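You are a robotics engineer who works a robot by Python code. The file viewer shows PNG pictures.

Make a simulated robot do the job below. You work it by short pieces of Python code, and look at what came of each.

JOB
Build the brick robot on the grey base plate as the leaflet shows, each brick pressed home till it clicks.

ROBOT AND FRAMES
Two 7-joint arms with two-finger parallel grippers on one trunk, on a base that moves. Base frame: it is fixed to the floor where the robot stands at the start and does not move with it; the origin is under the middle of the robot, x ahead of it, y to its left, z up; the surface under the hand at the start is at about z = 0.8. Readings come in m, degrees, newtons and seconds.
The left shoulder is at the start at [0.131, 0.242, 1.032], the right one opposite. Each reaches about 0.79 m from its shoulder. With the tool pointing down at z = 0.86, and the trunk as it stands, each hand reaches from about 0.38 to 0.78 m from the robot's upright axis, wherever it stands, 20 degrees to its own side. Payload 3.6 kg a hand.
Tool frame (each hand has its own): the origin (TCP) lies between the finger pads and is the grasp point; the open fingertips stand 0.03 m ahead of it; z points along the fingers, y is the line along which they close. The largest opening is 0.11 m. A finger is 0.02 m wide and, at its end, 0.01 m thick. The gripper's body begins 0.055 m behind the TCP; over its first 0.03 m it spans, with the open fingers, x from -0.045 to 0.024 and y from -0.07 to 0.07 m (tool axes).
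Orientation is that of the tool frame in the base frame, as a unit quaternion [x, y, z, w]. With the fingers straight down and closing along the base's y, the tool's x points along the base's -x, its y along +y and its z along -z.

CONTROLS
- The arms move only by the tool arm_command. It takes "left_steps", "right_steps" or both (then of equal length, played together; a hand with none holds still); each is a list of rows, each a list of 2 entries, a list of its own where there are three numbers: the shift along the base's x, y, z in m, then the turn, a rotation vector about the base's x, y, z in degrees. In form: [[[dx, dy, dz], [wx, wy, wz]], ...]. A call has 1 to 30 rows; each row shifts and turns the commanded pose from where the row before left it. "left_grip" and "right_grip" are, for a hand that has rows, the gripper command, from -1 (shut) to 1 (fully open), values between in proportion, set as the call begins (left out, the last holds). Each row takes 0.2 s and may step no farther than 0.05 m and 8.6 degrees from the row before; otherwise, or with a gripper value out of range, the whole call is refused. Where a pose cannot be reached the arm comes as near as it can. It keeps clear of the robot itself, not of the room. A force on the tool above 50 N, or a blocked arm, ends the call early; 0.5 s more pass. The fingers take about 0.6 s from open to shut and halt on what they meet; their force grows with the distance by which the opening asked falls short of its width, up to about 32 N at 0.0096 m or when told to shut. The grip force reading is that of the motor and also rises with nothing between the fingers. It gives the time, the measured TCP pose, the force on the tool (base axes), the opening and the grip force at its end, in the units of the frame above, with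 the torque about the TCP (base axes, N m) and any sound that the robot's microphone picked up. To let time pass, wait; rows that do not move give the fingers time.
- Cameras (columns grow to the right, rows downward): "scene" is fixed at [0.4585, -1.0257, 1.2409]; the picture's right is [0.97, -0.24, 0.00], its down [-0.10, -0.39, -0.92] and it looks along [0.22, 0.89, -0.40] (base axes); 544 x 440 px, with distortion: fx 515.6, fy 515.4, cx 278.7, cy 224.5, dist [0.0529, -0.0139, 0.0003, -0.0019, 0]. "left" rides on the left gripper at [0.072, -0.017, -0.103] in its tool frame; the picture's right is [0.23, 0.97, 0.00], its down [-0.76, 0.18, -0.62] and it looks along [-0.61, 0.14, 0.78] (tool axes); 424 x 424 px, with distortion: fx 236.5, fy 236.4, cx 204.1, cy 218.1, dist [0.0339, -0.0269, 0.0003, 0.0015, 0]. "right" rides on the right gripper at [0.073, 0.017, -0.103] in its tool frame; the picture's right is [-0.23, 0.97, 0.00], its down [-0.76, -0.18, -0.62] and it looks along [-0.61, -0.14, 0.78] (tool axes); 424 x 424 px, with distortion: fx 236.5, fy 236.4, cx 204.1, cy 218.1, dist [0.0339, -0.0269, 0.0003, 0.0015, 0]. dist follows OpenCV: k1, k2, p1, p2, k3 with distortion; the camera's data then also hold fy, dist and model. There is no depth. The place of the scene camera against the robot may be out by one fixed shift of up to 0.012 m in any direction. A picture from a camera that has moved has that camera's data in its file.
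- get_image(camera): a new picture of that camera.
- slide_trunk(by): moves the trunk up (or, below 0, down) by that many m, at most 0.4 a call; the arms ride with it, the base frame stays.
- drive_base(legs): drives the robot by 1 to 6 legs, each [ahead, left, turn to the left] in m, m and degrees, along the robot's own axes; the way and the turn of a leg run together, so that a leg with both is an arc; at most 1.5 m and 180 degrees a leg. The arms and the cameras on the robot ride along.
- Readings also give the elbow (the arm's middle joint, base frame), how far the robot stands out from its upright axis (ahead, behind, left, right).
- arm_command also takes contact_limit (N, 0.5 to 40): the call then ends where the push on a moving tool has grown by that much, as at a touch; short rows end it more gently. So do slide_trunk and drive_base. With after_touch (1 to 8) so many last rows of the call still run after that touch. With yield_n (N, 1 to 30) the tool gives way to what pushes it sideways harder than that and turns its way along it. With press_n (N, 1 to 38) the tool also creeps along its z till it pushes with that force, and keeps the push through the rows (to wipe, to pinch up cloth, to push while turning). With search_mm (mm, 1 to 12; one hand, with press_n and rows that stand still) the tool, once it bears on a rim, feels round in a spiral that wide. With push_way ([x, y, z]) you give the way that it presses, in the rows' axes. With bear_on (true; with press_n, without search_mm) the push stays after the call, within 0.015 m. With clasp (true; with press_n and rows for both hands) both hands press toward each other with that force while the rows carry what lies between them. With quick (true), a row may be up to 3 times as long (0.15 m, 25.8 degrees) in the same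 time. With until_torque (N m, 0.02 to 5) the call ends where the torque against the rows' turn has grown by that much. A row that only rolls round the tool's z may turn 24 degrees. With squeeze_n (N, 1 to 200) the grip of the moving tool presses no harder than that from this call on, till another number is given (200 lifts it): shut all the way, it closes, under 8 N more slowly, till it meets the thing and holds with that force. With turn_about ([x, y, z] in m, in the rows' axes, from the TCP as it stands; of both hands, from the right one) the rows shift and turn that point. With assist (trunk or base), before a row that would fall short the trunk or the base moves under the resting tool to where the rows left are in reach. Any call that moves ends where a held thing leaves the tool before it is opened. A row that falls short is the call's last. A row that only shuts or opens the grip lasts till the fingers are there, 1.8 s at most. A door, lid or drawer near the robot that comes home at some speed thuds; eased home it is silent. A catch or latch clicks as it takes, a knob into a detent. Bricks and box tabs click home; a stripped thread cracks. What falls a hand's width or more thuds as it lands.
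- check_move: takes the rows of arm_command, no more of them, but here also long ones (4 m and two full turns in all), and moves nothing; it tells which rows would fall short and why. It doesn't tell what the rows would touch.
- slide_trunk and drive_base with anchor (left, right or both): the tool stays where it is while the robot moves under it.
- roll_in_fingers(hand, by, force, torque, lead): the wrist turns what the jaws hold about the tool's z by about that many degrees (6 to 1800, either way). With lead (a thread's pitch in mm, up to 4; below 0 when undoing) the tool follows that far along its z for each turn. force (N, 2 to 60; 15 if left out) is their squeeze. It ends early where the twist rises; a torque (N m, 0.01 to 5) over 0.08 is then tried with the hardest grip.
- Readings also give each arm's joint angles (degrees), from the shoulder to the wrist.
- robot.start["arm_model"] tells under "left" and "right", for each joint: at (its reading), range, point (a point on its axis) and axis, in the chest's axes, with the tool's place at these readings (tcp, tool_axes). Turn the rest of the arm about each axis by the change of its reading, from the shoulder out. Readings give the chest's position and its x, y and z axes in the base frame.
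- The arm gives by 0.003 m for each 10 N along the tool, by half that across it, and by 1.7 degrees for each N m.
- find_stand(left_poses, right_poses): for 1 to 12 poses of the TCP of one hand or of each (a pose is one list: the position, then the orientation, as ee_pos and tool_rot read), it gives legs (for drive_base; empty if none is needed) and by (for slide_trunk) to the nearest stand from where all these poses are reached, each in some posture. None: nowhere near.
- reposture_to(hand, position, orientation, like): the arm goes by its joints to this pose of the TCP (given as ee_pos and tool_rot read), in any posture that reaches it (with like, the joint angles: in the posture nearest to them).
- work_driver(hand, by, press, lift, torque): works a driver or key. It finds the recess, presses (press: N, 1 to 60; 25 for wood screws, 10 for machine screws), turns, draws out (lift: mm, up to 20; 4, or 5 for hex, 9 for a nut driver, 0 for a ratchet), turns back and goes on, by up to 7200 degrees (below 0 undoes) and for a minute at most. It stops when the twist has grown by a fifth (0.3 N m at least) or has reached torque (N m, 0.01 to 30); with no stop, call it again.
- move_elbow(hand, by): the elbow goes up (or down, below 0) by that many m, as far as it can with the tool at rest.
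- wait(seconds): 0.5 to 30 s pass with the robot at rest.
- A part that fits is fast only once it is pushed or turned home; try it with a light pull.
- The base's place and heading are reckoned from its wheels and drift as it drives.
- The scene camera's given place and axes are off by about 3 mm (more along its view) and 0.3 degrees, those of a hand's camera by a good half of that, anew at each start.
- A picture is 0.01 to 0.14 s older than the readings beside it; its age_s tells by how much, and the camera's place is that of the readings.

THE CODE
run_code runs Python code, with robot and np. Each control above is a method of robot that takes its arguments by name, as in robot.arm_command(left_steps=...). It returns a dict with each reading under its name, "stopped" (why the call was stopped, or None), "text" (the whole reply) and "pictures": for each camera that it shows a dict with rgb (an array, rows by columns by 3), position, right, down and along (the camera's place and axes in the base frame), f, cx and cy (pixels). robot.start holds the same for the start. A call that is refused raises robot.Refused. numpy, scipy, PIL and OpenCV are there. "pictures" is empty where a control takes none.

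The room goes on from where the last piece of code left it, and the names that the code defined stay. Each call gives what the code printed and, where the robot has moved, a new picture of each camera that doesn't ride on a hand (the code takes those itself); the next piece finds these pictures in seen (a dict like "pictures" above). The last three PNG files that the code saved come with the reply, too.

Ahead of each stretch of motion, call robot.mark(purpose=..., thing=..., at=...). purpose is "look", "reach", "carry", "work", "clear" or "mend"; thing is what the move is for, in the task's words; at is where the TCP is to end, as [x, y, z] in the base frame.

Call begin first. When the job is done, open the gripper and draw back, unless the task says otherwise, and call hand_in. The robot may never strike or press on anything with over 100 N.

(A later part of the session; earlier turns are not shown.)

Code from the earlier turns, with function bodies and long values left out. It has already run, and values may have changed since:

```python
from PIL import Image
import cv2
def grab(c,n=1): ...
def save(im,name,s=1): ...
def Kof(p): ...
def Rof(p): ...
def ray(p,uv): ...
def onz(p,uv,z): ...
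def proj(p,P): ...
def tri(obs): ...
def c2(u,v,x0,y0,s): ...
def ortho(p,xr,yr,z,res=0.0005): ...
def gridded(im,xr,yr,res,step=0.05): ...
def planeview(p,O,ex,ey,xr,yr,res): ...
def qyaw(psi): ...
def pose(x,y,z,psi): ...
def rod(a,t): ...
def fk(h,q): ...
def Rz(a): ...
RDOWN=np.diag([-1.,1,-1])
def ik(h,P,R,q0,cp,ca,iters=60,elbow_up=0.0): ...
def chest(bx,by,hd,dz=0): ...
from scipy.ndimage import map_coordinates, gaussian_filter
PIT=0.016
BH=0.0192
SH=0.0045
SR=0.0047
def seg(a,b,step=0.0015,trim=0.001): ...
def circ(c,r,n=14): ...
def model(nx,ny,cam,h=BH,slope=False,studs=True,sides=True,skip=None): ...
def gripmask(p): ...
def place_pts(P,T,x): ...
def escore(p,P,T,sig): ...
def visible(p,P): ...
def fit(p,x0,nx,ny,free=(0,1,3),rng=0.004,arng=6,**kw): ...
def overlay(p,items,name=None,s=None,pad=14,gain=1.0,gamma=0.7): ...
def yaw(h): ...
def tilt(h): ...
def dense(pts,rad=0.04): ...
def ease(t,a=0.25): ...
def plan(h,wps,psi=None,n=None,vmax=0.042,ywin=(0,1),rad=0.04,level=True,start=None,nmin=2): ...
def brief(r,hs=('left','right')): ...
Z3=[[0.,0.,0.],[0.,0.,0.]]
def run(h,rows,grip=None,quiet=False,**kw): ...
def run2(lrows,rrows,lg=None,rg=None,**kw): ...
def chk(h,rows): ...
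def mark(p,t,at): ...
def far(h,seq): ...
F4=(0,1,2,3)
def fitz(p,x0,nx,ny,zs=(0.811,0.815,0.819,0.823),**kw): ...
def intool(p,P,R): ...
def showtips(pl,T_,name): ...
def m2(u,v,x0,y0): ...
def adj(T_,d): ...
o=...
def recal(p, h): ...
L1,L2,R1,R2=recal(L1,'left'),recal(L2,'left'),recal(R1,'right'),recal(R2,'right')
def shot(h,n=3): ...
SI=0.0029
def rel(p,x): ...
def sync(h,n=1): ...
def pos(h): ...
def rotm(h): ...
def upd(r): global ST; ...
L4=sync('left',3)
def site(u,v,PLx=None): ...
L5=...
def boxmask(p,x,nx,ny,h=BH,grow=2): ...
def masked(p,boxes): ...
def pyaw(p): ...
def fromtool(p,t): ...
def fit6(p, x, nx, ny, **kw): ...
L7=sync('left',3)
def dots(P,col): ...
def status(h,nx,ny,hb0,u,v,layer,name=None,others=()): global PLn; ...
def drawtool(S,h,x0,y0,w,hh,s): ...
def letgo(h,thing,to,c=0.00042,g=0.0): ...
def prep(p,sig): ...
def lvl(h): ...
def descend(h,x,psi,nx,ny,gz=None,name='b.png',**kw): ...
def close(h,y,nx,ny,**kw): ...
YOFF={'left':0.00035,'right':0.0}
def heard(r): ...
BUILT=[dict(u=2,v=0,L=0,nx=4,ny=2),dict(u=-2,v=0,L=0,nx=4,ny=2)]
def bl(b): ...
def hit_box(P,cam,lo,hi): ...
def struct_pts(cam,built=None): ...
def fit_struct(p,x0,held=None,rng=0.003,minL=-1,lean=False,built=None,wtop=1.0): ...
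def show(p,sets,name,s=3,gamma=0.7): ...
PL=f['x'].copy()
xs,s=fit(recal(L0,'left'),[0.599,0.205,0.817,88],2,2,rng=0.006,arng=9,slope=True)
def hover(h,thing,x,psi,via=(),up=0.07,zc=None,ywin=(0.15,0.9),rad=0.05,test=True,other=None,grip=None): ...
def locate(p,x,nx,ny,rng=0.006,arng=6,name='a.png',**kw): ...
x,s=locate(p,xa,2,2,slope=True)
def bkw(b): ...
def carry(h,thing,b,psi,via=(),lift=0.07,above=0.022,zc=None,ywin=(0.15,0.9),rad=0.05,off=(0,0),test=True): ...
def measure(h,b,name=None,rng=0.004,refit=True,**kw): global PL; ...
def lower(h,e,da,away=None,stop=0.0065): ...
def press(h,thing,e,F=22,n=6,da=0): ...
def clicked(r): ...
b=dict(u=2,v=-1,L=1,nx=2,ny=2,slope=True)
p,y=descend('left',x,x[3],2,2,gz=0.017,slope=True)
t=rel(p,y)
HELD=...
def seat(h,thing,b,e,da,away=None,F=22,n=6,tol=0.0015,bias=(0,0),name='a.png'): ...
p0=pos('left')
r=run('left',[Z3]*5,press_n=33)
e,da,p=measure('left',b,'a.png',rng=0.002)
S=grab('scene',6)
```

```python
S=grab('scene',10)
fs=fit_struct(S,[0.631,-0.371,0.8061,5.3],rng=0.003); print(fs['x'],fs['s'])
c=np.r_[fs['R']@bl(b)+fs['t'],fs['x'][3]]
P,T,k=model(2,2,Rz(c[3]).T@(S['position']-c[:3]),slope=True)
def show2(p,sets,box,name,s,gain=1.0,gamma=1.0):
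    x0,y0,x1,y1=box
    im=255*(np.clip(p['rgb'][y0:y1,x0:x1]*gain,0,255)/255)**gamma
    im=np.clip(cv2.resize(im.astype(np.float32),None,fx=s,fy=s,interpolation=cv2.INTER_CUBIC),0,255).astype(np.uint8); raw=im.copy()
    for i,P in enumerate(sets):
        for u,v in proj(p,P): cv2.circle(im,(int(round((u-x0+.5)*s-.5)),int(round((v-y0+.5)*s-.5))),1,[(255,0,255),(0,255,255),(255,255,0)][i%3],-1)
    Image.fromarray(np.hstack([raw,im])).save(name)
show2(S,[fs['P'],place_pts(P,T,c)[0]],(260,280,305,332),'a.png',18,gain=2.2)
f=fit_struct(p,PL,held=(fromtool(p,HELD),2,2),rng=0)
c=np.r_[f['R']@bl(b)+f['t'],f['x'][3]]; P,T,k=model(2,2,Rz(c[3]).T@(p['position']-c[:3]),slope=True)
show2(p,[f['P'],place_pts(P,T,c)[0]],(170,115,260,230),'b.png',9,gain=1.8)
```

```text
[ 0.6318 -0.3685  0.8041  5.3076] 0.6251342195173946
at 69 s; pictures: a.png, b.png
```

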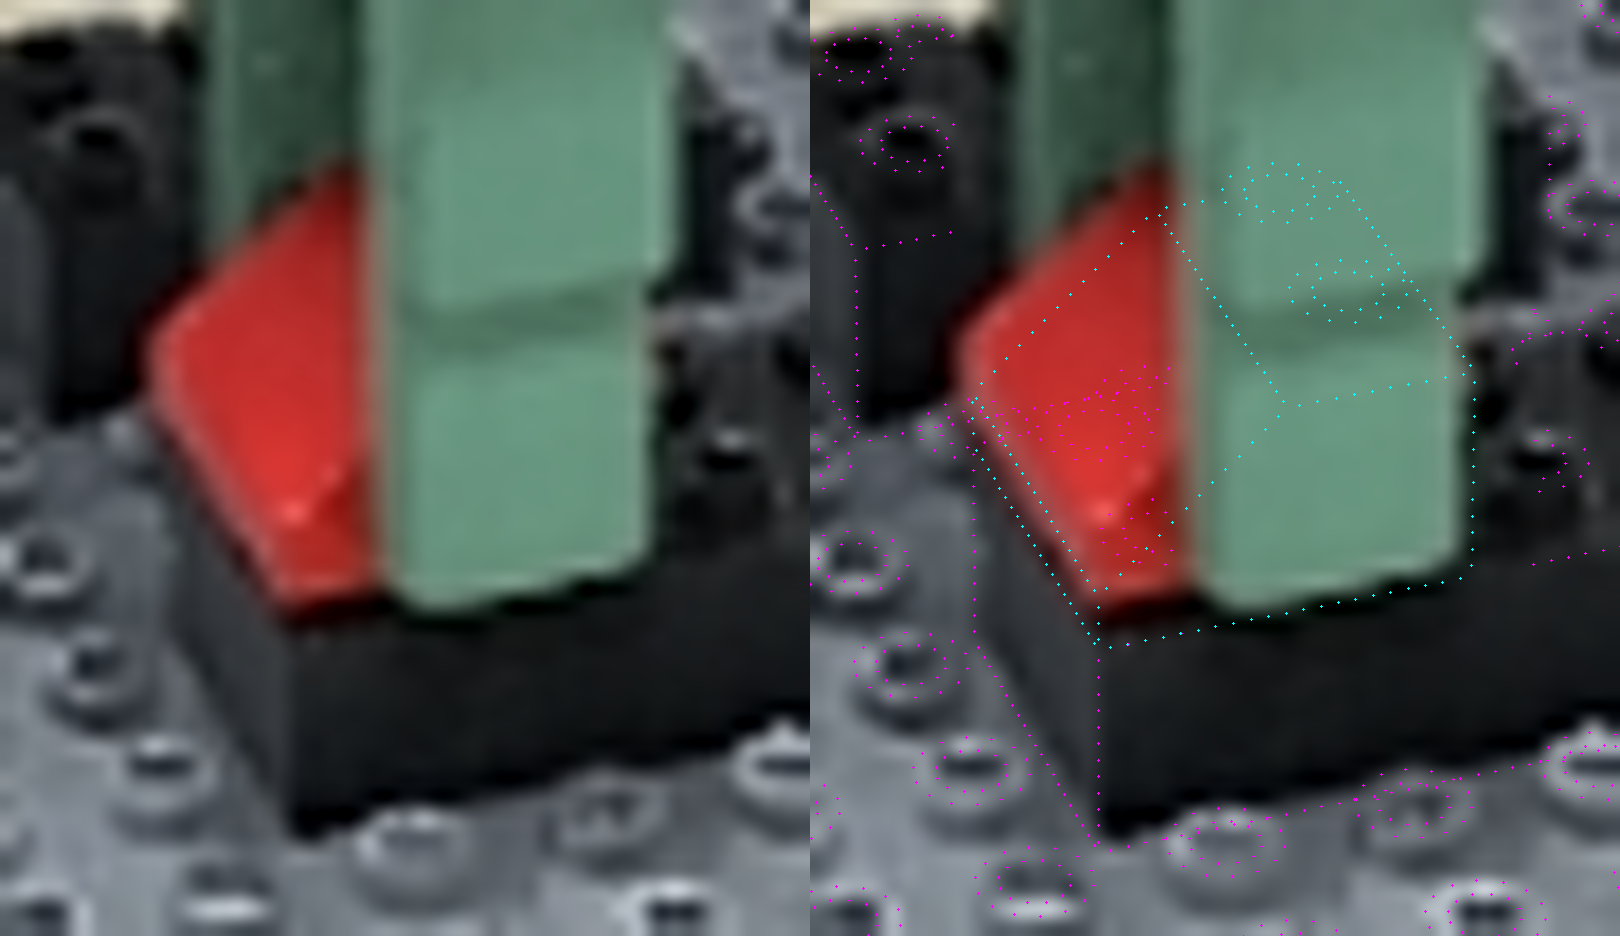

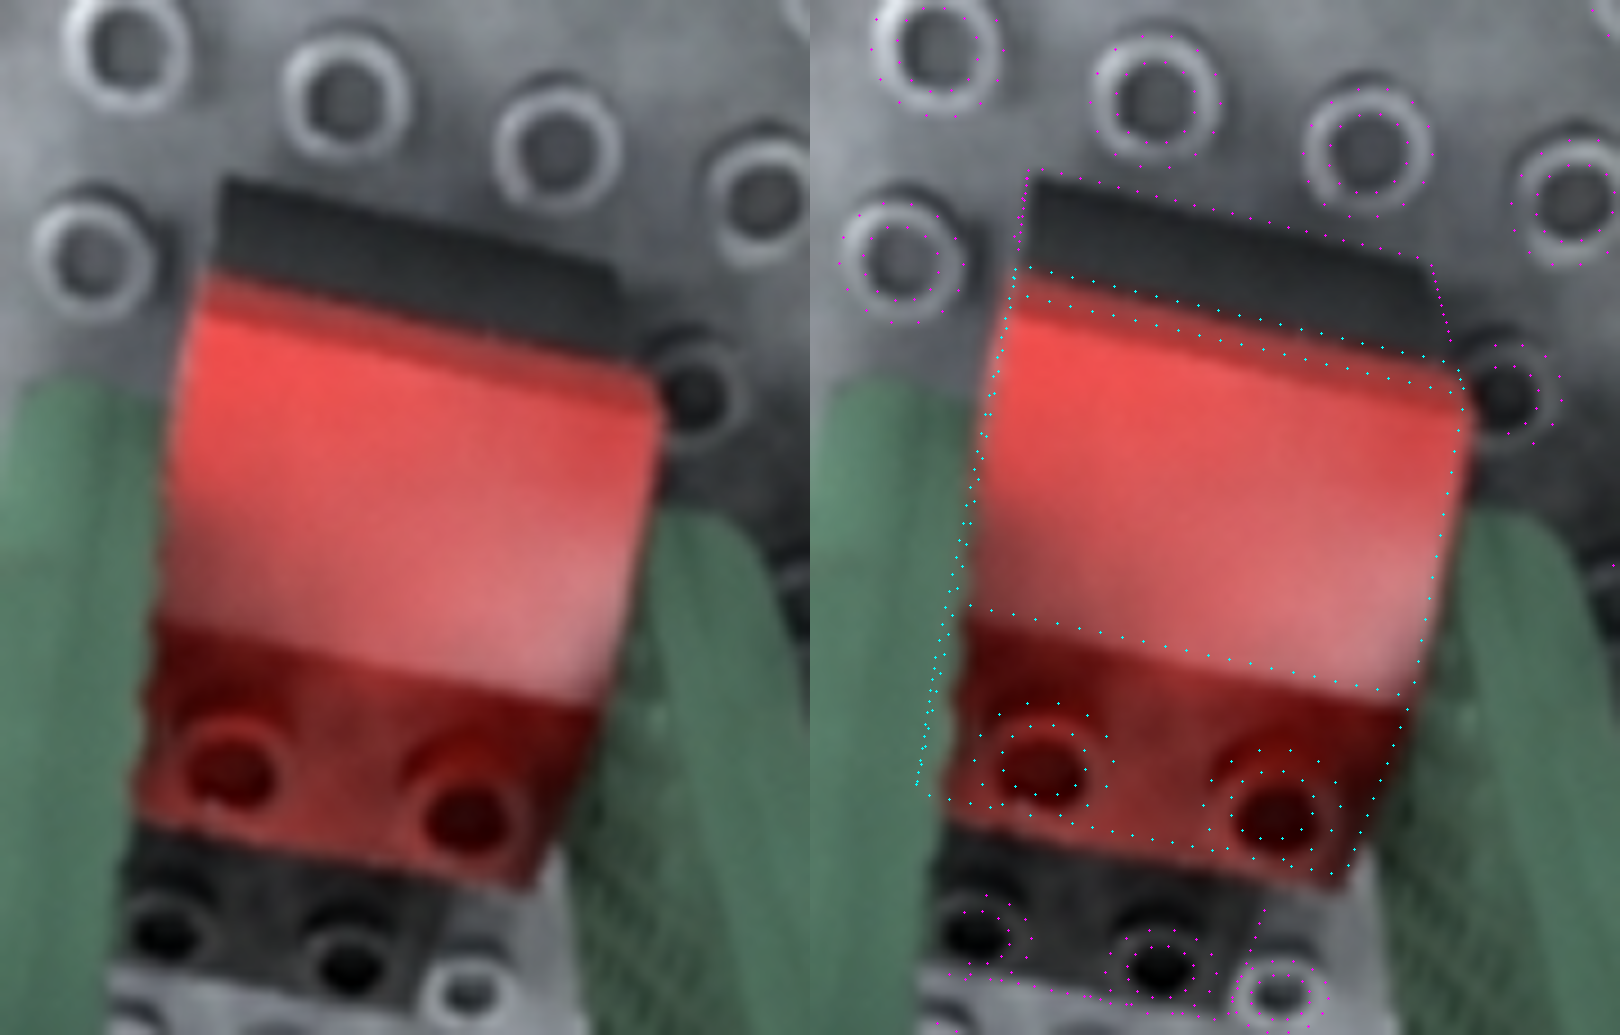

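```python
for sl in (0.005,0.006,0.0064,0.007,0.008):
    SLIP=sl; y,s=max([fit(p,fromtool(p,[1.5-0.58*(z-15.3),0.4,z,0]),2,2,free=F4,rng=0,slope=True) for z in(14,16,18)],key=lambda o:o[1]); print(sl,rel(p,y),round(s,3))
# depth if it rests on the stud tops
zt=f['t'][2]+2*BH+SH; print('depth on stud tops',p['tcp'][2]-zt)
mark('mend','red slope brick',pos('left')+[0.0014,0,0.001])
r=run('left',[[[0,0,0.0075],[0,0,0]],[[0,0,0.0075],[0,0,0]]])
p=sync('left',3); print(p['tcp'])
```

```text
0.005 [ 0.24  0.34 17.37  0.18] 0.832
0.006 [ 0.26  0.3  17.34  0.15] 0.85
0.0064 [ 0.39  0.24 17.14  0.25] 0.854
0.007 [ 0.54  0.22 16.91  0.17] 0.859
0.008 [ 0.83  0.08 16.48  0.27] 0.852
depth on stud tops 0.015321068012491779
left pos [ 0.6198 -0.4064  0.8627] yaw 5.27 tilt [-0.22 -0.24] F [-0.1, -0.1, -0.4] T [0.0, -0.03, -0.02] gap 0.0308 fg 31.6 q [116, -3, -96, 74, 131, -104, 139] elb [0.65, -0.12, 1.07]
  t 70.4 stopped None ["left joints allow a turn about the tool's z of: [340.0, -60.0]"]
[ 0.6187 -0.4068  0.8632]
at 70 s; pictures: scene
```

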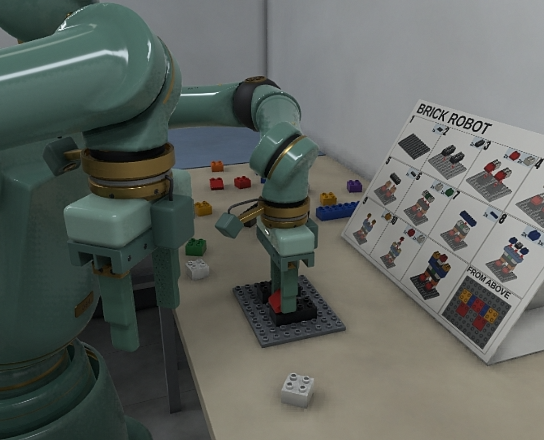

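```python
SLIP=0.007
def along(p,y,z):
    o=np.array(y,float); o[:3]=p['position']+(o[:3]-p['position'])*(z-p['position'][2])/(o[2]-p['position'][2]); return o
y,s=fit(p,fromtool(p,[0.6,0.2,16.9,0.2]),2,2,free=F4,rng=0,slope=True)
HELD=rel(p,along(p,y,p['tcp'][2]-0.0157)); print(HELD)
e,da,p=measure('left',b,None,rng=0.002,refit=False)
run('left',[[[float(e[0])/2,float(e[1])/2,0.0008],[0,0,0]],[[float(e[0])/2,float(e[1])/2,0.0002],[0,0,0]]])
e,da,p=measure('left',b,None,rng=0.002,refit=False)
r=press('left','red slope brick',e,22,5)
e,da,p=measure('left',b,'a.png',rng=0.002,refit=False)
if clicked(r): BUILT.append(b); print('CLICK')
```

```text
[ 1.33  0.12 15.7   0.15]
held [ 0.39  0.36 17.29  0.15] 0.86 | model [ 0.6313 -0.3734  0.8044  5.3983] 0.76 1777 | err mm [ 1.05  0.05 -4.65] yaw 0.18 tilt [-0.12 -0.07]
left pos [ 0.6208 -0.4062  0.8646] yaw 5.27 tilt [-0.22 -0.24] F [0.4, -0.9, 0.0] T [0.0, -0.04, 0.02] gap 0.0308 fg 31.5 q [116, -3, -96, 74, 131, -104, 139] elb [0.65, -0.12, 1.07]
  t 71.1 stopped None ["left joints allow a turn about the tool's z of: [340.0, -60.0]"]
held [ 0.72  0.28 16.8  -0.  ] 0.89 | model [ 0.6327 -0.3725  0.8048  5.3796] 0.76 1839 | err mm [-0.07 -0.18 -4.96] yaw 0.15 tilt [-0.07 -0.07]
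left pos [ 0.6208 -0.4066  0.8578] yaw 5.27 tilt [-0.46 -0.02] F [1.0, 0.4, 21.8] T [0.12, 0.07, 0.01] gap 0.0308 fg 32.0 q [115, -3, -96, 73, 130, -104, 138] elb [0.65, -0.12, 1.06]
  t 72.5 stopped None ["left joints allow a turn about the tool's z of: [340.0, -60.0]", 'heard: click']
held [ 0.87  0.14 16.4   0.04] 0.83 | model [ 0.632  -0.3717  0.8042  5.2773] 0.77 1812 | err mm [-0.15 -0.   -0.1 ] yaw -0.04 tilt [-0.27  0.05]
CLICK
at 73 s; pictures: scene, a.png
```

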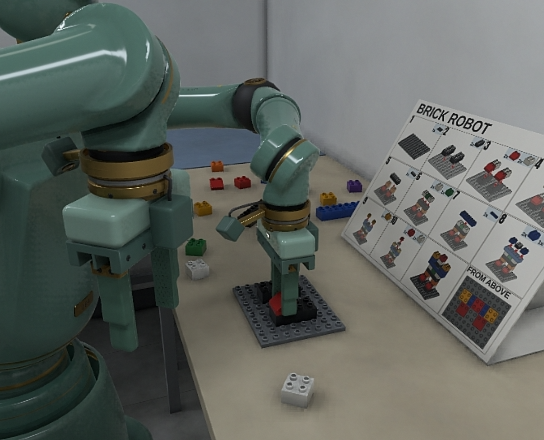

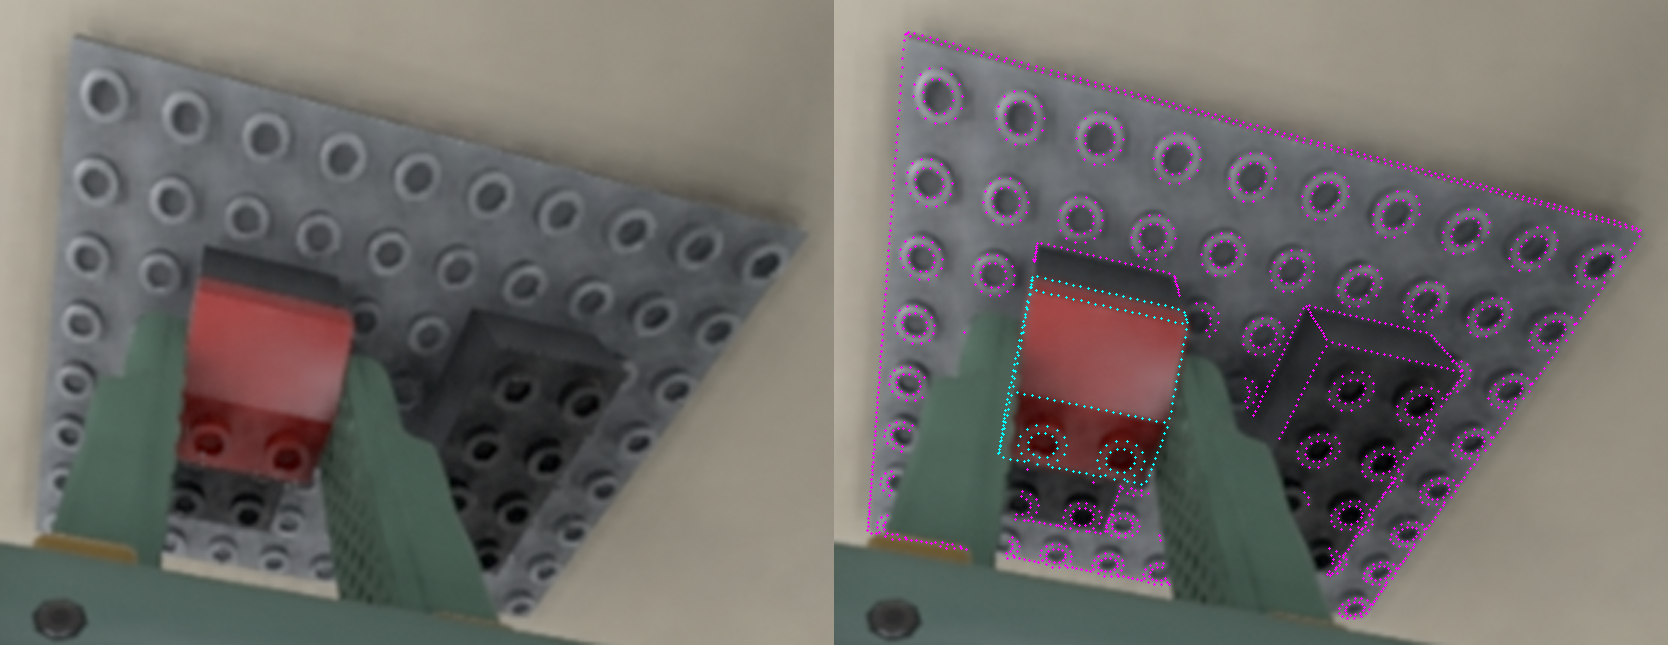

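```python
p=letgo('left','red slope brick',pos('left')+[0,0,0.06])
f=fit_struct(p,PL,rng=0.002); PL=f['x'].copy(); print(PL,f['s'])
c=np.r_[f['R']@bl(b)+f['t'],PL[3]]; y,s=fit(p,c,2,2,free=F4,rng=0,slope=True); print('free fit of the seated slope minus model',(y-c)*[1000,1000,1000,1])
p=hover('left','red slope brick',xs,89,via=[[0.72,-0.03,0.93],[0.68,0.17,0.915]],zc=0.93,ywin=(0.25,1.0),rad=0.07)
if p is not None:
    x,s=locate(p,xs,2,2,slope=True); save(p['rgb'],'b.png',2)
```

```text
eased [0.3, -0.8, 0.6] []
opened [-0.5, -0.2, 0.1] 0.0549 []
[ 0.6322 -0.3735  0.8037  5.3243] 0.7699477598592094
free fit of the seated slope minus model [ 0.4825  0.1709 -0.4435  0.9719]
left pos [0.6039 0.2057 0.9067] yaw 89.19 tilt [ 0.16 -0.65] F [0.3, 0.7, -0.7] T [-0.02, -0.02, 0.01] gap 0.0549 fg 0.0 q [106, 124, -72, 138, 145, -123, 172] elb [0.36, 0.37, 1.04]
  t 78.8 stopped None ["left joints allow a turn about the tool's z of: [360.0, -40.0]"]
seen [ 0.5986  0.2059  0.8165 90.0853] 0.86 free z [ 0.5985  0.2065  0.8149 90.1145] 0.87 in tool [-1.98  4.64 92.84  1.16]
at 79 s; pictures: scene, a.png, b.png
```

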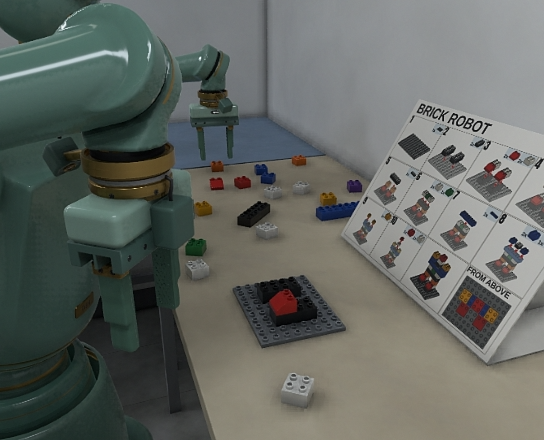

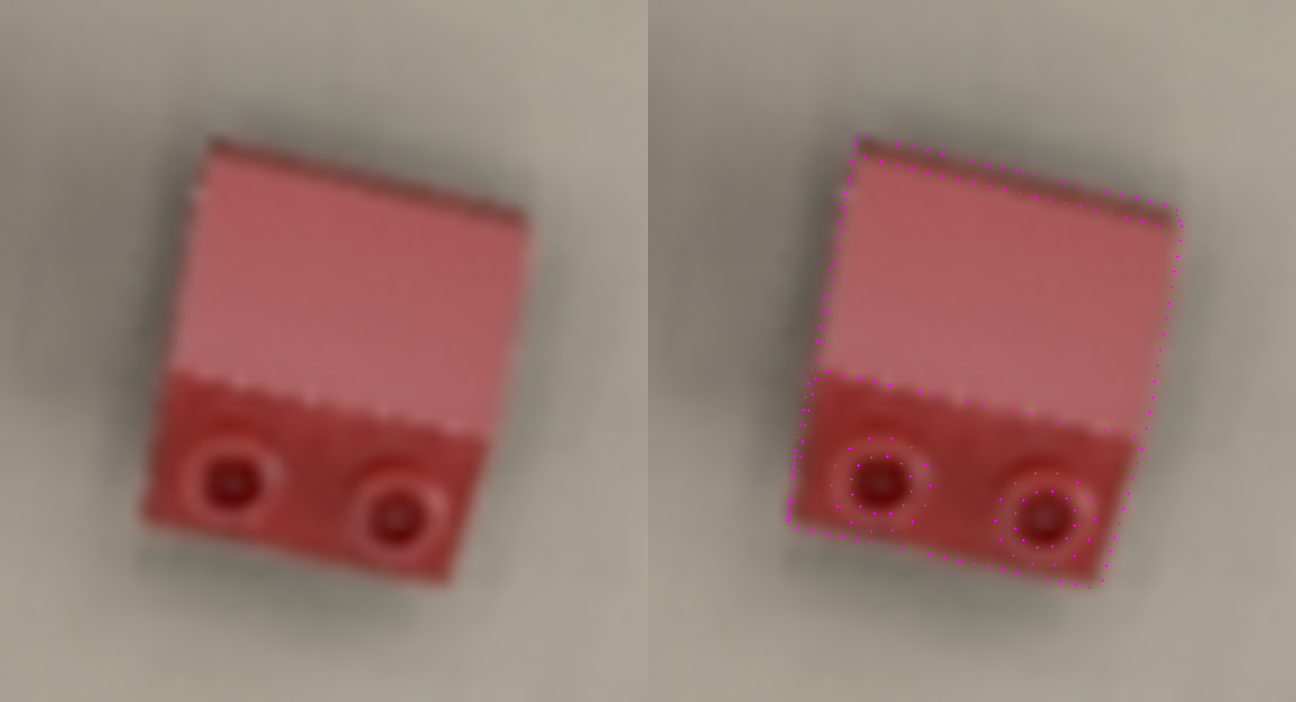

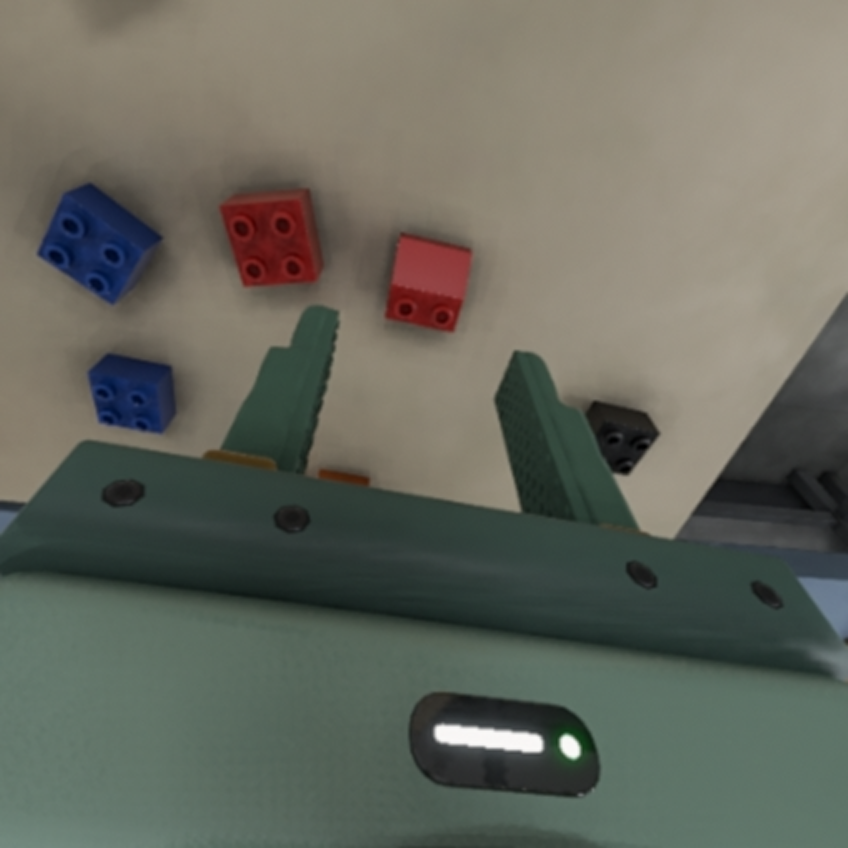

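```python
DB={'left':0.9,'right':0.5}
def close(h,y,nx,ny,db=None,**kw):
    global PG
    r=run(h,[Z3],grip=-1,quiet=True); p=sync(h,3); PG=p
    t=rel(p,y); z_open=t[2]; t[1]=YOFF[h]*1000; k=np.round((y[3]-pyaw(p)-t[3])/90)*90
    y2,s=fit(p,fromtool(p,np.r_[t[:3],k]),nx,ny,free=F4,rng=0.001,arng=0,**kw); t2=rel(p,y2)
    z=0.5*(z_open+t2[2])-(DB[h] if db is None else db)
    t=rel(p,along(p,y2,y2[2]+(t2[2]-z)/1000))
    print('held fit',t2,round(s,2),'-> used',t,'table-based depth %.1f'%((p['tcp'][2]-0.8168)*1000),'gap',r[h+'_finger_gap'],'F',r[h+'_contact_force']); t[3]+=k
    return t
def measure(h,b,name=None,rng=0.004,refit=True,**kw):
    global PL
    p=sync(h,3); hb=fromtool(p,HELD); hb2,s=fit(p,hb,b['nx'],b['ny'],free=F4,rng=0,**bkw(b)); t=rel(p,hb2)
    if refit:
        y=along(p,hb2,hb[2]); y[3]=0.5*(y[3]+hb[3]); y[:2]=0.6*y[:2]+0.4*hb[:2]; hb=y
    f=fit_struct(p,PL,held=(hb,b['nx'],b['ny']),rng=rng,**kw); PL=f['x'].copy()
    e=f['R']@bl(b)+f['t']-hb[:3]; da=(PL[3]-hb[3]+45)%90-45
    print('held fit',t,'%.2f'%s,'used',rel(p,hb),'| model',PL,'%.2f'%f['s'],f['n'],'| err mm',(e*1000).round(2),'yaw %.2f'%da,'tilt',tilt(h)[:2].round(2))
    if name:
        P,T,k=model(b['nx'],b['ny'],Rz(hb[3]).T@(p['position']-hb[:3]),**bkw(b)); show(p,[f['P'],place_pts(P,T,hb)[0]],name)
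    return e,da,p
b=dict(u=-2,v=-1,L=1,nx=2,ny=2,slope=True)
far('left',[([x[0],x[1],0.87],90),([x[0],x[1],0.833],90)])
p,y=descend('left',x,min(x[3],90),2,2,gz=0.0175,slope=True); t=rel(p,y)
if abs(t[0])<2.5 and abs(t[1])<3 and 15<t[2]<21:
    HELD=close('left',y,2,2,slope=True)
    if carry('left','red slope brick',b,PL[3],via=[[0.68,0.17,0.915],[0.72,-0.03,0.92]],ywin=(0.12,0.8),rad=0.06):
        e,da,p=measure('left',b,'a.png')
```

```text
every row is in reach
left pos [0.6    0.2065 0.8327] yaw 89.84 tilt [0.   0.32] F [-0.5, -0.2, -0.2] T [-0.04, -0.02, 0.01] gap 0.0549 fg 0.1 q [101, 125, -87, 140, 122, -102, 161] elb [0.36, 0.37, 1.05]
  t 80.2 stopped None ["left joints allow a turn about the tool's z of: [360.0, -20.0]"]
at grasp [ 0.5981  0.2074  0.8148 89.8324] [-2.1  -0.59 18.84  0.08] 1.02
held fit [-1.84  0.75 18.45 -0.22] 0.96 -> used [-1.62  0.68 18.09 -0.22] table-based depth 17.5 gap 0.0305 F [0.6, 0.7, 0.7]
left pos [ 0.6114 -0.3421  0.8804] yaw 5.73 tilt [ 0.12 -0.11] F [-0.6, 0.6, -1.0] T [0.0, 0.03, 0.0] gap 0.0305 fg 32.3 q [111, 8, -86, 92, 132, -116, 153] elb [0.68, -0.06, 1.05]
  t 86.5 stopped None ["left joints allow a turn about the tool's z of: [350.0, -60.0]"]
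held fit [-1.07  0.36 17.12  0.05] 0.82 used [-1.64  0.59 18.09 -0.09] | model [ 0.632  -0.3722  0.8037  5.2063] 0.78 2138 | err mm [  0.59  -0.57 -20.56] yaw -0.33 tilt [ 0.25 -0.09]
at 87 s; pictures: scene, b.png, a.png
```

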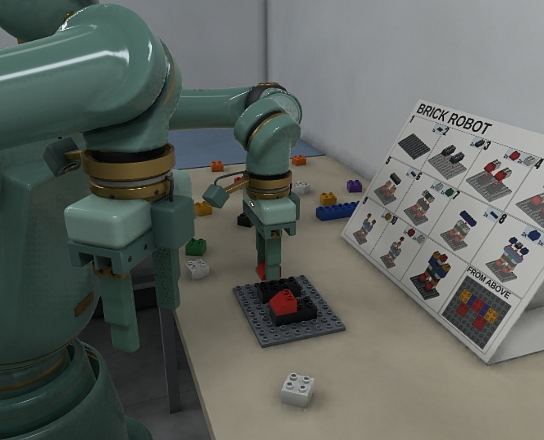

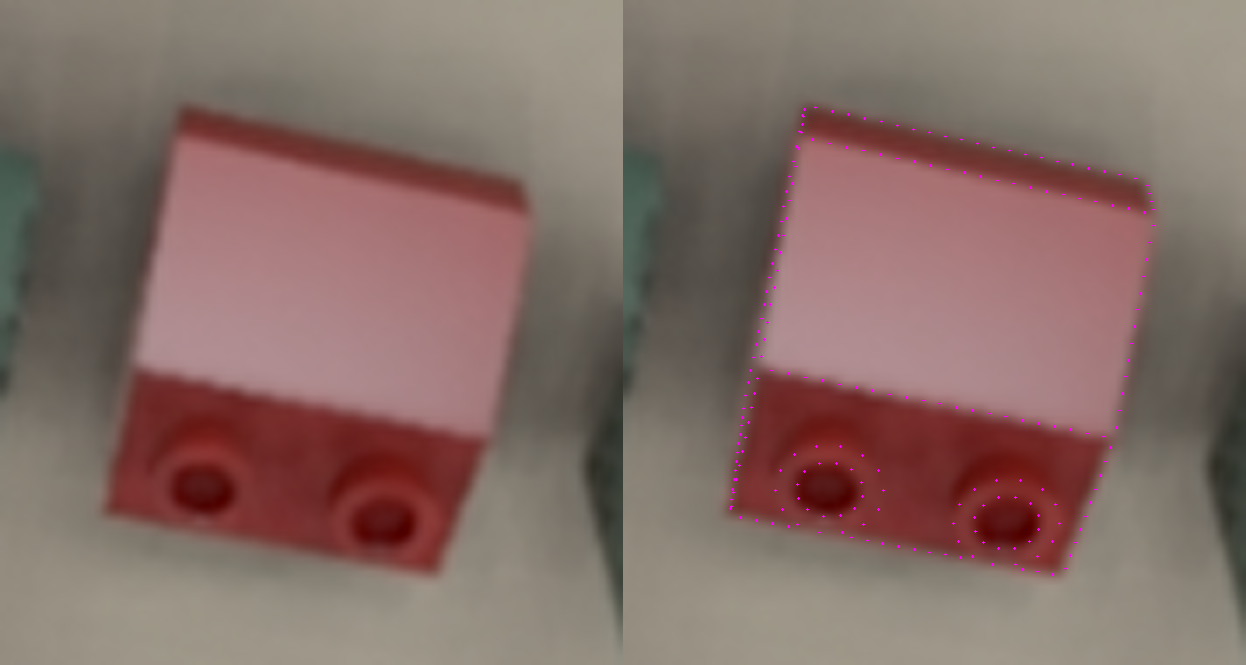

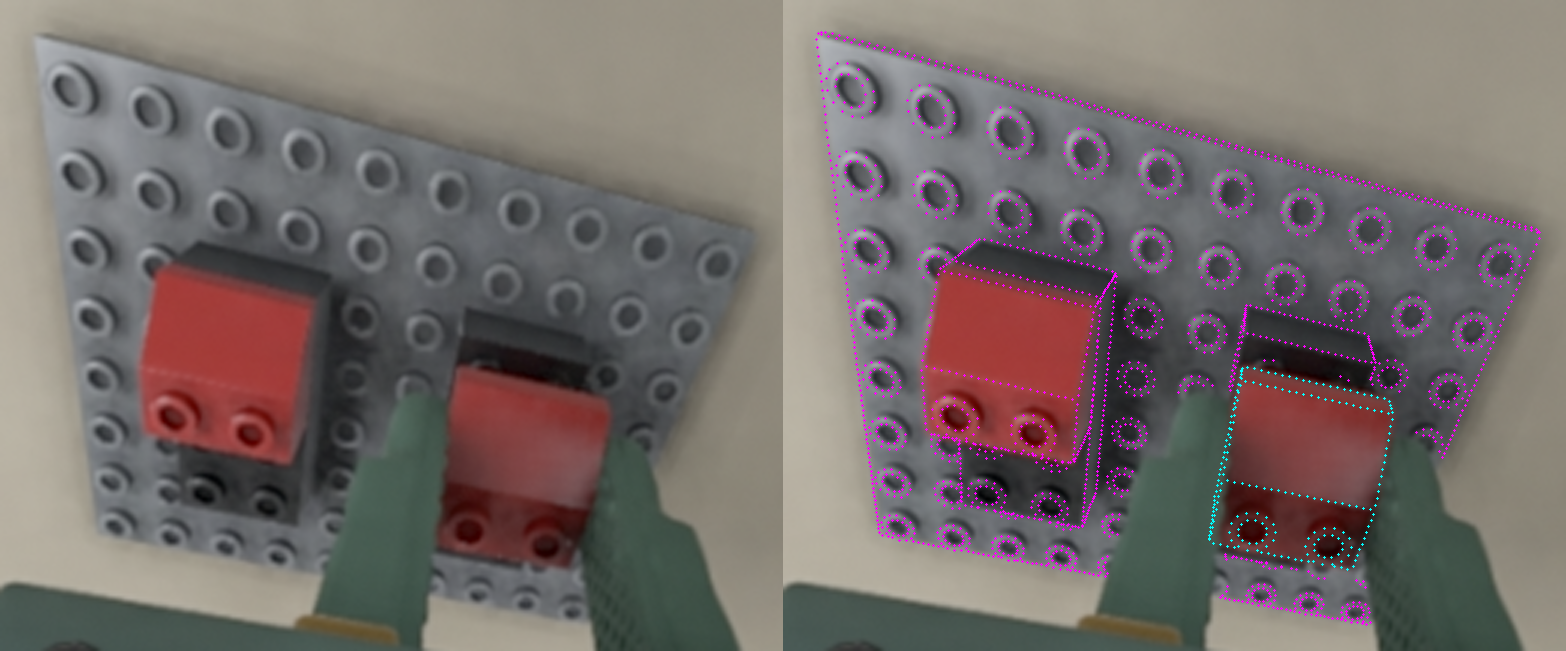

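```python
GAM=1.0
def prep(p,sig):
    key=('g3',sig,GAM)
    if key not in p:
        im=255*(np.clip(p['rgb'].astype(np.float32),0,255)/255)**GAM; m=gaussian_filter(p['rgb'].astype(np.float32).mean(2),5)+4
        w=0.5/np.sqrt(m)/(GAM*(m/255)**(GAM-1))
        p[key]=[(w*gaussian_filter(im[...,c],sig,order=(0,1)),w*gaussian_filter(im[...,c],sig,order=(1,0))) for c in range(3)]
    if 'mask' not in p: p['mask']=gripmask(p)
    return p[key]
PC=p
for GAM in (1.0,2.2):
    print('gamma',GAM)
    for nm,pp,t,nx,kw in [('slope on table',PG,[-1.5,0.6,17.5,0],2,dict(slope=True)),('slope over plate',PC,[-1.1,0.4,17,0],2,dict(slope=True)),('black on table',L4,[0.5,0.4,17.3,-0.3],4,{}),('black over plate',L5,[0.5,0.4,17.3,-0.3],4,{}),('black L7',L7,[0.5,0.4,17.3,-0.3],4,{})]:
        y,s=fit(pp,fromtool(pp,t),nx,2,free=F4,rng=0,**kw); print('  ',nm,rel(pp,y),round(s,2))
    f=fit_struct(PC,PL,held=(fromtool(PC,HELD),2,2),rng=0); c=np.r_[f['R']@bl(BUILT[-1])+f['t'],f['x'][3]]
    y,s=fit(PC,c,2,2,free=F4,rng=0,slope=True); print('   model',f['x'],'seated slope, free fit minus model',((y-c)*[1000,1000,1000,1]).round(2))
    for nm,x0,nx in [('K',[0.605,-0.1965,0.8155,-66.2],4),('W3',[0.664,-0.1028,0.816,26.7],2),('W2',[0.511,-0.233,0.815,17.6],2)]: print('   L2',nm,fit(L2,x0,nx,2,free=F4,rng=0)[0])
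GAM=1.0
```

```text
gamma 1.0
   slope on table [-1.76  0.65 18.31 -0.34] 0.96
   slope over plate [-1.07  0.36 17.12  0.06] 0.82
   black on table [ 0.65  0.31 16.98 -0.33] 0.81
   black over plate [ 0.36  0.39 17.66 -0.18] 0.8
   black L7 [ 0.35  0.38 17.74 -0.11] 0.76
   model [ 0.632  -0.3722  0.8037  5.2049] seated slope, free fit minus model [ 0.99 -0.31 -1.39 -0.67]
   L2 K [  0.6049  -0.1964   0.8155 -66.2124]
   L2 W3 [ 0.6642 -0.1028  0.8159 26.8099]
   L2 W2 [ 0.5107 -0.2329  0.8152 17.6217]
gamma 2.2
   slope on table [-1.72  0.65 18.32 -0.36] 0.92
   slope over plate [-1.47  0.43 17.79  0.13] 0.92
   black on table [ 0.72  0.24 16.85 -0.33] 0.73
   black over plate [ 0.43  0.37 17.44 -0.2 ] 0.7
   black L7 [ 0.4   0.33 17.62 -0.14] 0.68
   model [ 0.632  -0.3722  0.8037  5.2115] seated slope, free fit minus model [ 1.24 -0.42 -1.81 -0.5 ]
   L2 K [  0.6048  -0.1964   0.8158 -66.1812]
   L2 W3 [ 0.6643 -0.1028  0.8159 26.709 ]
   L2 W2 [ 0.5106 -0.233   0.8149 17.8051]
at 87 s; pictures: none, as the robot has not moved
```

```python
import inspect
CL=0.0001
def model(nx,ny,cam,h=BH,slope=False,studs=True,sides=True):
    a=nx*PIT/2-CL;b=ny*PIT/2-CL; E=[]
    if not slope:
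        V=np.array([[-a,-b,0],[a,-b,0],[a,b,0],[-a,b,0],[-a,-b,-h],[a,-b,-h],[a,b,-h],[-a,b,-h]])
        F=[[0,1,2,3],[4,5,1,0],[5,6,2,1],[6,7,3,2],[7,4,0,3]]
    else:
        l=-h+SLIP
        V=np.array([[0,-b,0],[a,-b,0],[a,b,0],[0,b,0],[-a,-b,-h],[a,-b,-h],[a,b,-h],[-a,b,-h],[-a,-b,l],[-a,b,l]])
        F=[[0,1,2,3],[4,5,1,0,8],[5,6,2,1],[6,7,9,3,2],[7,4,8,9],[8,0,3,9]]
    es=set()
    for f in F:
        n=np.cross(V[f[1]]-V[f[0]],V[f[2]]-V[f[1]]); n/=np.linalg.norm(n); d=cam-V[f[0]]
        if n@d>0:
            for i in range(len(f)): es.add(tuple(sorted((f[i],f[(i+1)%len(f)]))))
    for i,j in sorted(es): E.append(seg(V[i],V[j]))
    C=[((i-(nx-1)/2)*PIT,(j-(ny-1)/2)*PIT) for i in range(nx) for j in range(ny) if not(slope and i==0)]
    P=np.vstack([e[0] for e in E]);T=np.vstack([e[1] for e in E])
    vis=np.ones(len(P),bool); D=cam-P
    for zz in (0.001,0.003,SH):
        Q=P+D*((zz-P[:,2])/D[:,2])[:,None]
        for c in C: vis&=np.hypot(Q[:,0]-c[0],Q[:,1]-c[1])>SR+0.0003
    P=P[vis];T=T[vis];kind=[np.zeros(len(P))]
    if studs:
        E=[]
        for c in C:
            E.append(circ((c[0],c[1],SH),SR)); kind.append(np.ones(14))
            E.append(circ((c[0],c[1],SH),SI,12)); kind.append(np.full(12,2))
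        P=np.vstack([P]+[e[0] for e in E]);T=np.vstack([T]+[e[1] for e in E])
    return P,T,np.concatenate(kind)
for CL,SH in ((0.0001,0.0045),(0.0003,0.0045),(0.0004,0.0045),(0.0003,0.004),(0.0003,0.005)):
    print('CL',CL,'SH',SH)
    out=[]
    for nm,pp,t,nx,kw in [('sT',PG,[-1.5,0.6,17.5,0],2,dict(slope=True)),('sP',PC,[-1.1,0.4,17,0],2,dict(slope=True)),('kT',L4,[0.5,0.4,17.3,-0.3],4,{}),('kP',L5,[0.5,0.4,17.3,-0.3],4,{})]:
        y,s=fit(pp,fromtool(pp,t),nx,2,free=F4,rng=0,**kw); out.append(f'{nm} {rel(pp,y)[[0,2]]} {s:.3f}')
    print('  ',out)
    f=fit_struct(PC,PL,held=(fromtool(PC,HELD),2,2),rng=0); c=np.r_[f['R']@bl(BUILT[-1])+f['t'],f['x'][3]]
    y,s=fit(PC,c,2,2,free=F4,rng=0,slope=True); print('   model',f['x'],round(f['s'],3),'seated slope',((y-c)*[1000,1000,1000,1]).round(2),round(s,3))
    print('   L2',[(nm,)+tuple(np.round([(o:=fit(L2,x0,nx,2,free=F4,rng=0))[0][2],o[1]],4)) for nm,x0,nx in [('K',[0.605,-0.1965,0.8155,-66.2],4),('W3',[0.664,-0.1028,0.816,26.7],2),('W2',[0.511,-0.233,0.815,17.6],2)]])
SH=0.0045
```

```text
CL 0.0001 SH 0.0045
   ['sT [-1.76 18.31] 0.960', 'sP [-1.07 17.12] 0.823', 'kT [ 0.65 16.98] 0.814', 'kP [ 0.36 17.66] 0.797']
   model [ 0.632  -0.3722  0.8037  5.2049] 0.784 seated slope [ 0.99 -0.31 -1.39 -0.67] 0.894
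   L2 [('K', np.float64(0.8155), np.float64(0.761)), ('W3', np.float64(0.8159), np.float64(0.8834)), ('W2', np.float64(0.8152), np.float64(0.9055))]
CL 0.0003 SH 0.0045
   ['sT [-1.17 17.37] 0.957', 'sP [-0.61 16.4 ] 0.807', 'kT [ 0.9  16.62] 0.820', 'kP [ 0.6  17.21] 0.810']
   model [ 0.6321 -0.3722  0.8037  5.2173] 0.792 seated slope [ 0.11  0.06  0.09 -0.66] 0.893
   L2 [('K', np.float64(0.8165), np.float64(0.7642)), ('W3', np.float64(0.8176), np.float64(0.8786)), ('W2', np.float64(0.8167), np.float64(0.9064))]
CL 0.0004 SH 0.0045
   ['sT [-0.84 16.85] 0.956', 'sP [-0.28 15.88] 0.802', 'kT [ 1.03 16.45] 0.823', 'kP [ 0.72 17.03] 0.816']
   model [ 0.6321 -0.3722  0.8036  5.2306] 0.796 seated slope [-0.24  0.2   0.64 -0.63] 0.888
   L2 [('K', np.float64(0.8169), np.float64(0.7638)), ('W3', np.float64(0.8181), np.float64(0.8744)), ('W2', np.float64(0.8173), np.float64(0.9048))]
CL 0.0003 SH 0.004
   ['sT [-0.98 16.83] 0.960', 'sP [-0.35 15.72] 0.812', 'kT [ 1.02 16.03] 0.817', 'kP [ 0.59 16.83] 0.811']
   model [ 0.6321 -0.3722  0.804   5.234 ] 0.794 seated slope [ 0.03  0.05  0.05 -0.52] 0.898
   L2 [('K', np.float64(0.817), np.float64(0.7595)), ('W3', np.float64(0.8175), np.float64(0.8801)), ('W2', np.float64(0.8172), np.float64(0.9018))]
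CL 0.0003 SH 0.005
   ['sT [-1.37 18.02] 0.945', 'sP [-0.76 16.96] 0.789', 'kT [ 0.89 17.1 ] 0.817', 'kP [ 0.6  17.64] 0.799']
   model [ 0.6321 -0.3722  0.8032  5.209 ] 0.785 seated slope [ 0.24 -0.   -0.12 -0.66] 0.88
   L2 [('K', np.float64(0.8162), np.float64(0.7644)), ('W3', np.float64(0.8174), np.float64(0.8713)), ('W2', np.float64(0.8164), np.float64(0.902))]
at 87 s; pictures: none, as the robot has not moved
```

```python
CL=0.0003; SH=0.0042; DB={'left':0.4,'right':0.2}; ZT=0.8175; GZ=0.0200
def close(h,y,nx,ny,t_open,db=None,**kw):
    global PG
    r=run(h,[Z3],grip=-1,quiet=True); p=sync(h,3); PG=p
    t=np.array(t_open,float); z_open=t[2]; t[1]=YOFF[h]*1000; k=np.round((y[3]-pyaw(p)-t[3])/90)*90
    y2,s=fit(p,fromtool(p,np.r_[t[:3],k]),nx,ny,free=F4,rng=0.001,arng=0,**kw); t2=rel(p,y2)
    z=0.5*(z_open+t2[2])-(DB[h] if db is None else db)
    t=rel(p,along(p,y2,y2[2]+(t2[2]-z)/1000))
    print('held fit',t2,round(s,2),'-> used',t,'table-based depth %.1f'%((p['tcp'][2]-ZT)*1000),'gap',r[h+'_finger_gap'],'F',r[h+'_contact_force']); t[3]+=k
    return t
y,s=fit(PC,fromtool(PC,[-0.6,0.3,16.2,0]),2,2,free=F4,rng=0,slope=True); print(rel(PC,y))
HELD=rel(PC,along(PC,y,PC['tcp'][2]-0.0162))
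e,da,p=measure('left',b)
ok=seat('left','red slope brick',b,e,da,F=20)
```

```text
[-0.45  0.14 15.95  0.11]
held fit [-0.4   0.12 15.84  0.05] 0.82 used [-0.61  0.18 16.2   0.08] | model [ 0.6321 -0.3722  0.8038  5.2323] 0.80 2086 | err mm [  1.67  -0.07 -22.3 ] yaw -0.47 tilt [ 0.25 -0.09]
left pos [ 0.6138 -0.3428  0.8658] yaw 5.27 tilt [0. 0.] F [-0.2, -0.3, 0.2] T [0.03, 0.02, 0.0] gap 0.0305 fg 32.0 q [109, 9, -87, 92, 129, -114, 152] elb [0.68, -0.06, 1.04]
  t 87.5 stopped None ["left joints allow a turn about the tool's z of: [350.0, -60.0]"]
held fit [-0.07  0.06 15.33 -0.15] 0.85 used [-0.6   0.2  16.2  -0.02] | model [ 0.6313 -0.3733  0.805   5.237 ] 0.81 2076 | err mm [-0.04 -0.06 -7.74] yaw 0.10 tilt [ 0.39 -0.02]
left pos [ 0.6131 -0.3415  0.8622] yaw 5.39 tilt [-0.1  -0.23] F [1.0, 1.9, 20.5] T [0.07, 0.01, 0.02] gap 0.0305 fg 32.1 q [109, 9, -87, 93, 128, -114, 152] elb [0.68, -0.06, 1.04]
  t 89.1 stopped None ["left joints allow a turn about the tool's z of: [350.0, -70.0]"]
held fit [-0.33  0.07 15.68  0.17] 0.84 used [-0.62  0.17 16.2   0.14] | model [ 0.6318 -0.3724  0.8056  5.3055] 0.82 2102 | err mm [-0.27 -0.75 -4.36] yaw -0.09 tilt [ 0.03 -0.3 ]
at 89 s; pictures: scene, a.png
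```

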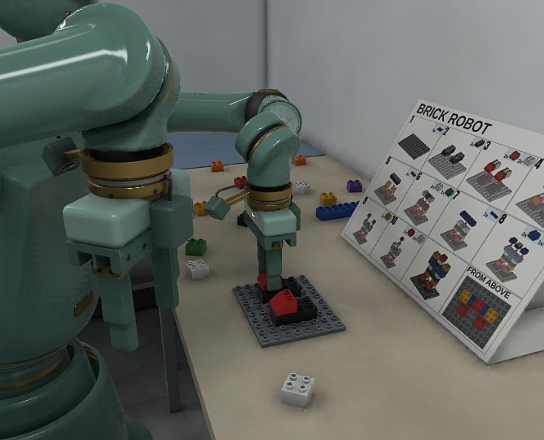

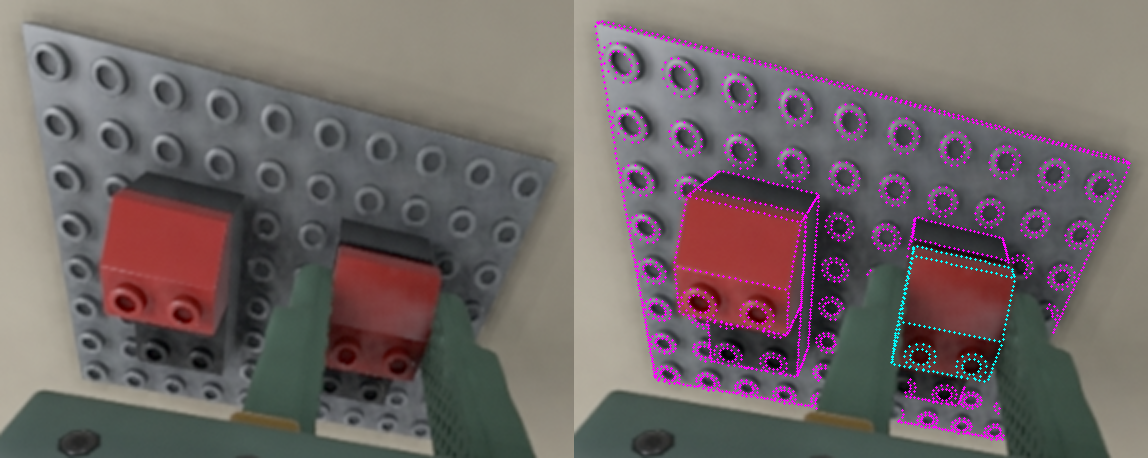

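```python
e,da,p=measure('left',b,None,rng=0.002)
mark('work','red slope brick',pos('left')+e)
d=[float(e[0])/2,float(e[1])/2,0]
r=run('left',[Z3,Z3,[d,[0,0,0]],[d,[0,0,0]],Z3,Z3],press_n=4)
e,da,p=measure('left',b,None,rng=0.002)
if e[2]>-0.003 and not clicked(r):
    r=run('left',[Z3]*5,press_n=20); e,da,p=measure('left',b,'a.png',rng=0.002)
if clicked(r): BUILT.append(b); print('CLICK')
```

```text
held fit [-0.33  0.05 15.68  0.12] 0.85 used [-0.62  0.16 16.2   0.11] | model [ 0.6319 -0.3724  0.8055  5.3066] 0.83 2075 | err mm [-0.27 -0.74 -4.37] yaw -0.06 tilt [ 0.03 -0.3 ]
left pos [ 0.6131 -0.3442  0.8619] yaw 5.27 tilt [0.23 0.01] F [0.1, 1.1, 3.6] T [0.03, 0.0, 0.02] gap 0.0305 fg 31.4 q [109, 8, -87, 92, 128, -114, 152] elb [0.68, -0.06, 1.04]
  t 90.5 stopped None ["left joints allow a turn about the tool's z of: [350.0, -60.0]"]
held fit [-0.49  0.3  15.97 -0.53] 0.83 used [-0.62  0.28 16.2  -0.21] | model [ 0.6323 -0.3734  0.8046  5.139 ] 0.83 2052 | err mm [ 0.16  0.01 -3.56] yaw 0.17 tilt [ 0.34 -0.11]
at 91 s; pictures: scene
```

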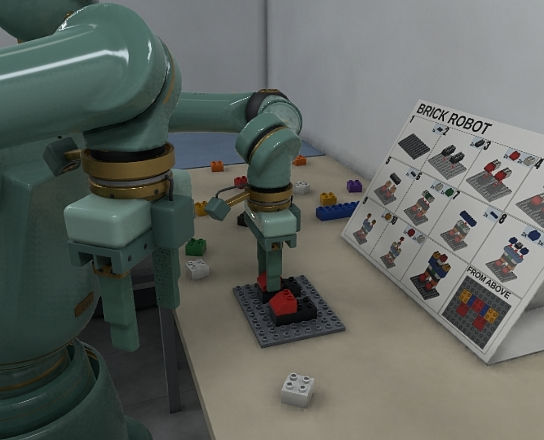

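```python
r=run('left',[Z3]*6,press_n=20); e,da,p=measure('left',b,'a.png',rng=0.002)
if clicked(r): BUILT.append(b); print('CLICK')
```

```text
left pos [ 0.6124 -0.3434  0.8584] yaw 5.27 tilt [0.11 0.01] F [-0.9, 2.0, 19.5] T [0.16, 0.05, 0.03] gap 0.0305 fg 32.3 q [109, 8, -87, 92, 128, -114, 151] elb [0.68, -0.06, 1.04]
  t 91.9 stopped None ["left joints allow a turn about the tool's z of: [350.0, -70.0]", 'heard: click']
held fit [-0.46  0.31 15.91 -0.45] 0.79 used [-0.62  0.29 16.2  -0.17] | model [ 0.6319 -0.3732  0.8046  5.1079] 0.83 2067 | err mm [ 0.21 -0.01 -0.38] yaw 0.13 tilt [ 0.31 -0.12]
CLICK
at 92 s; pictures: scene, a.png
```

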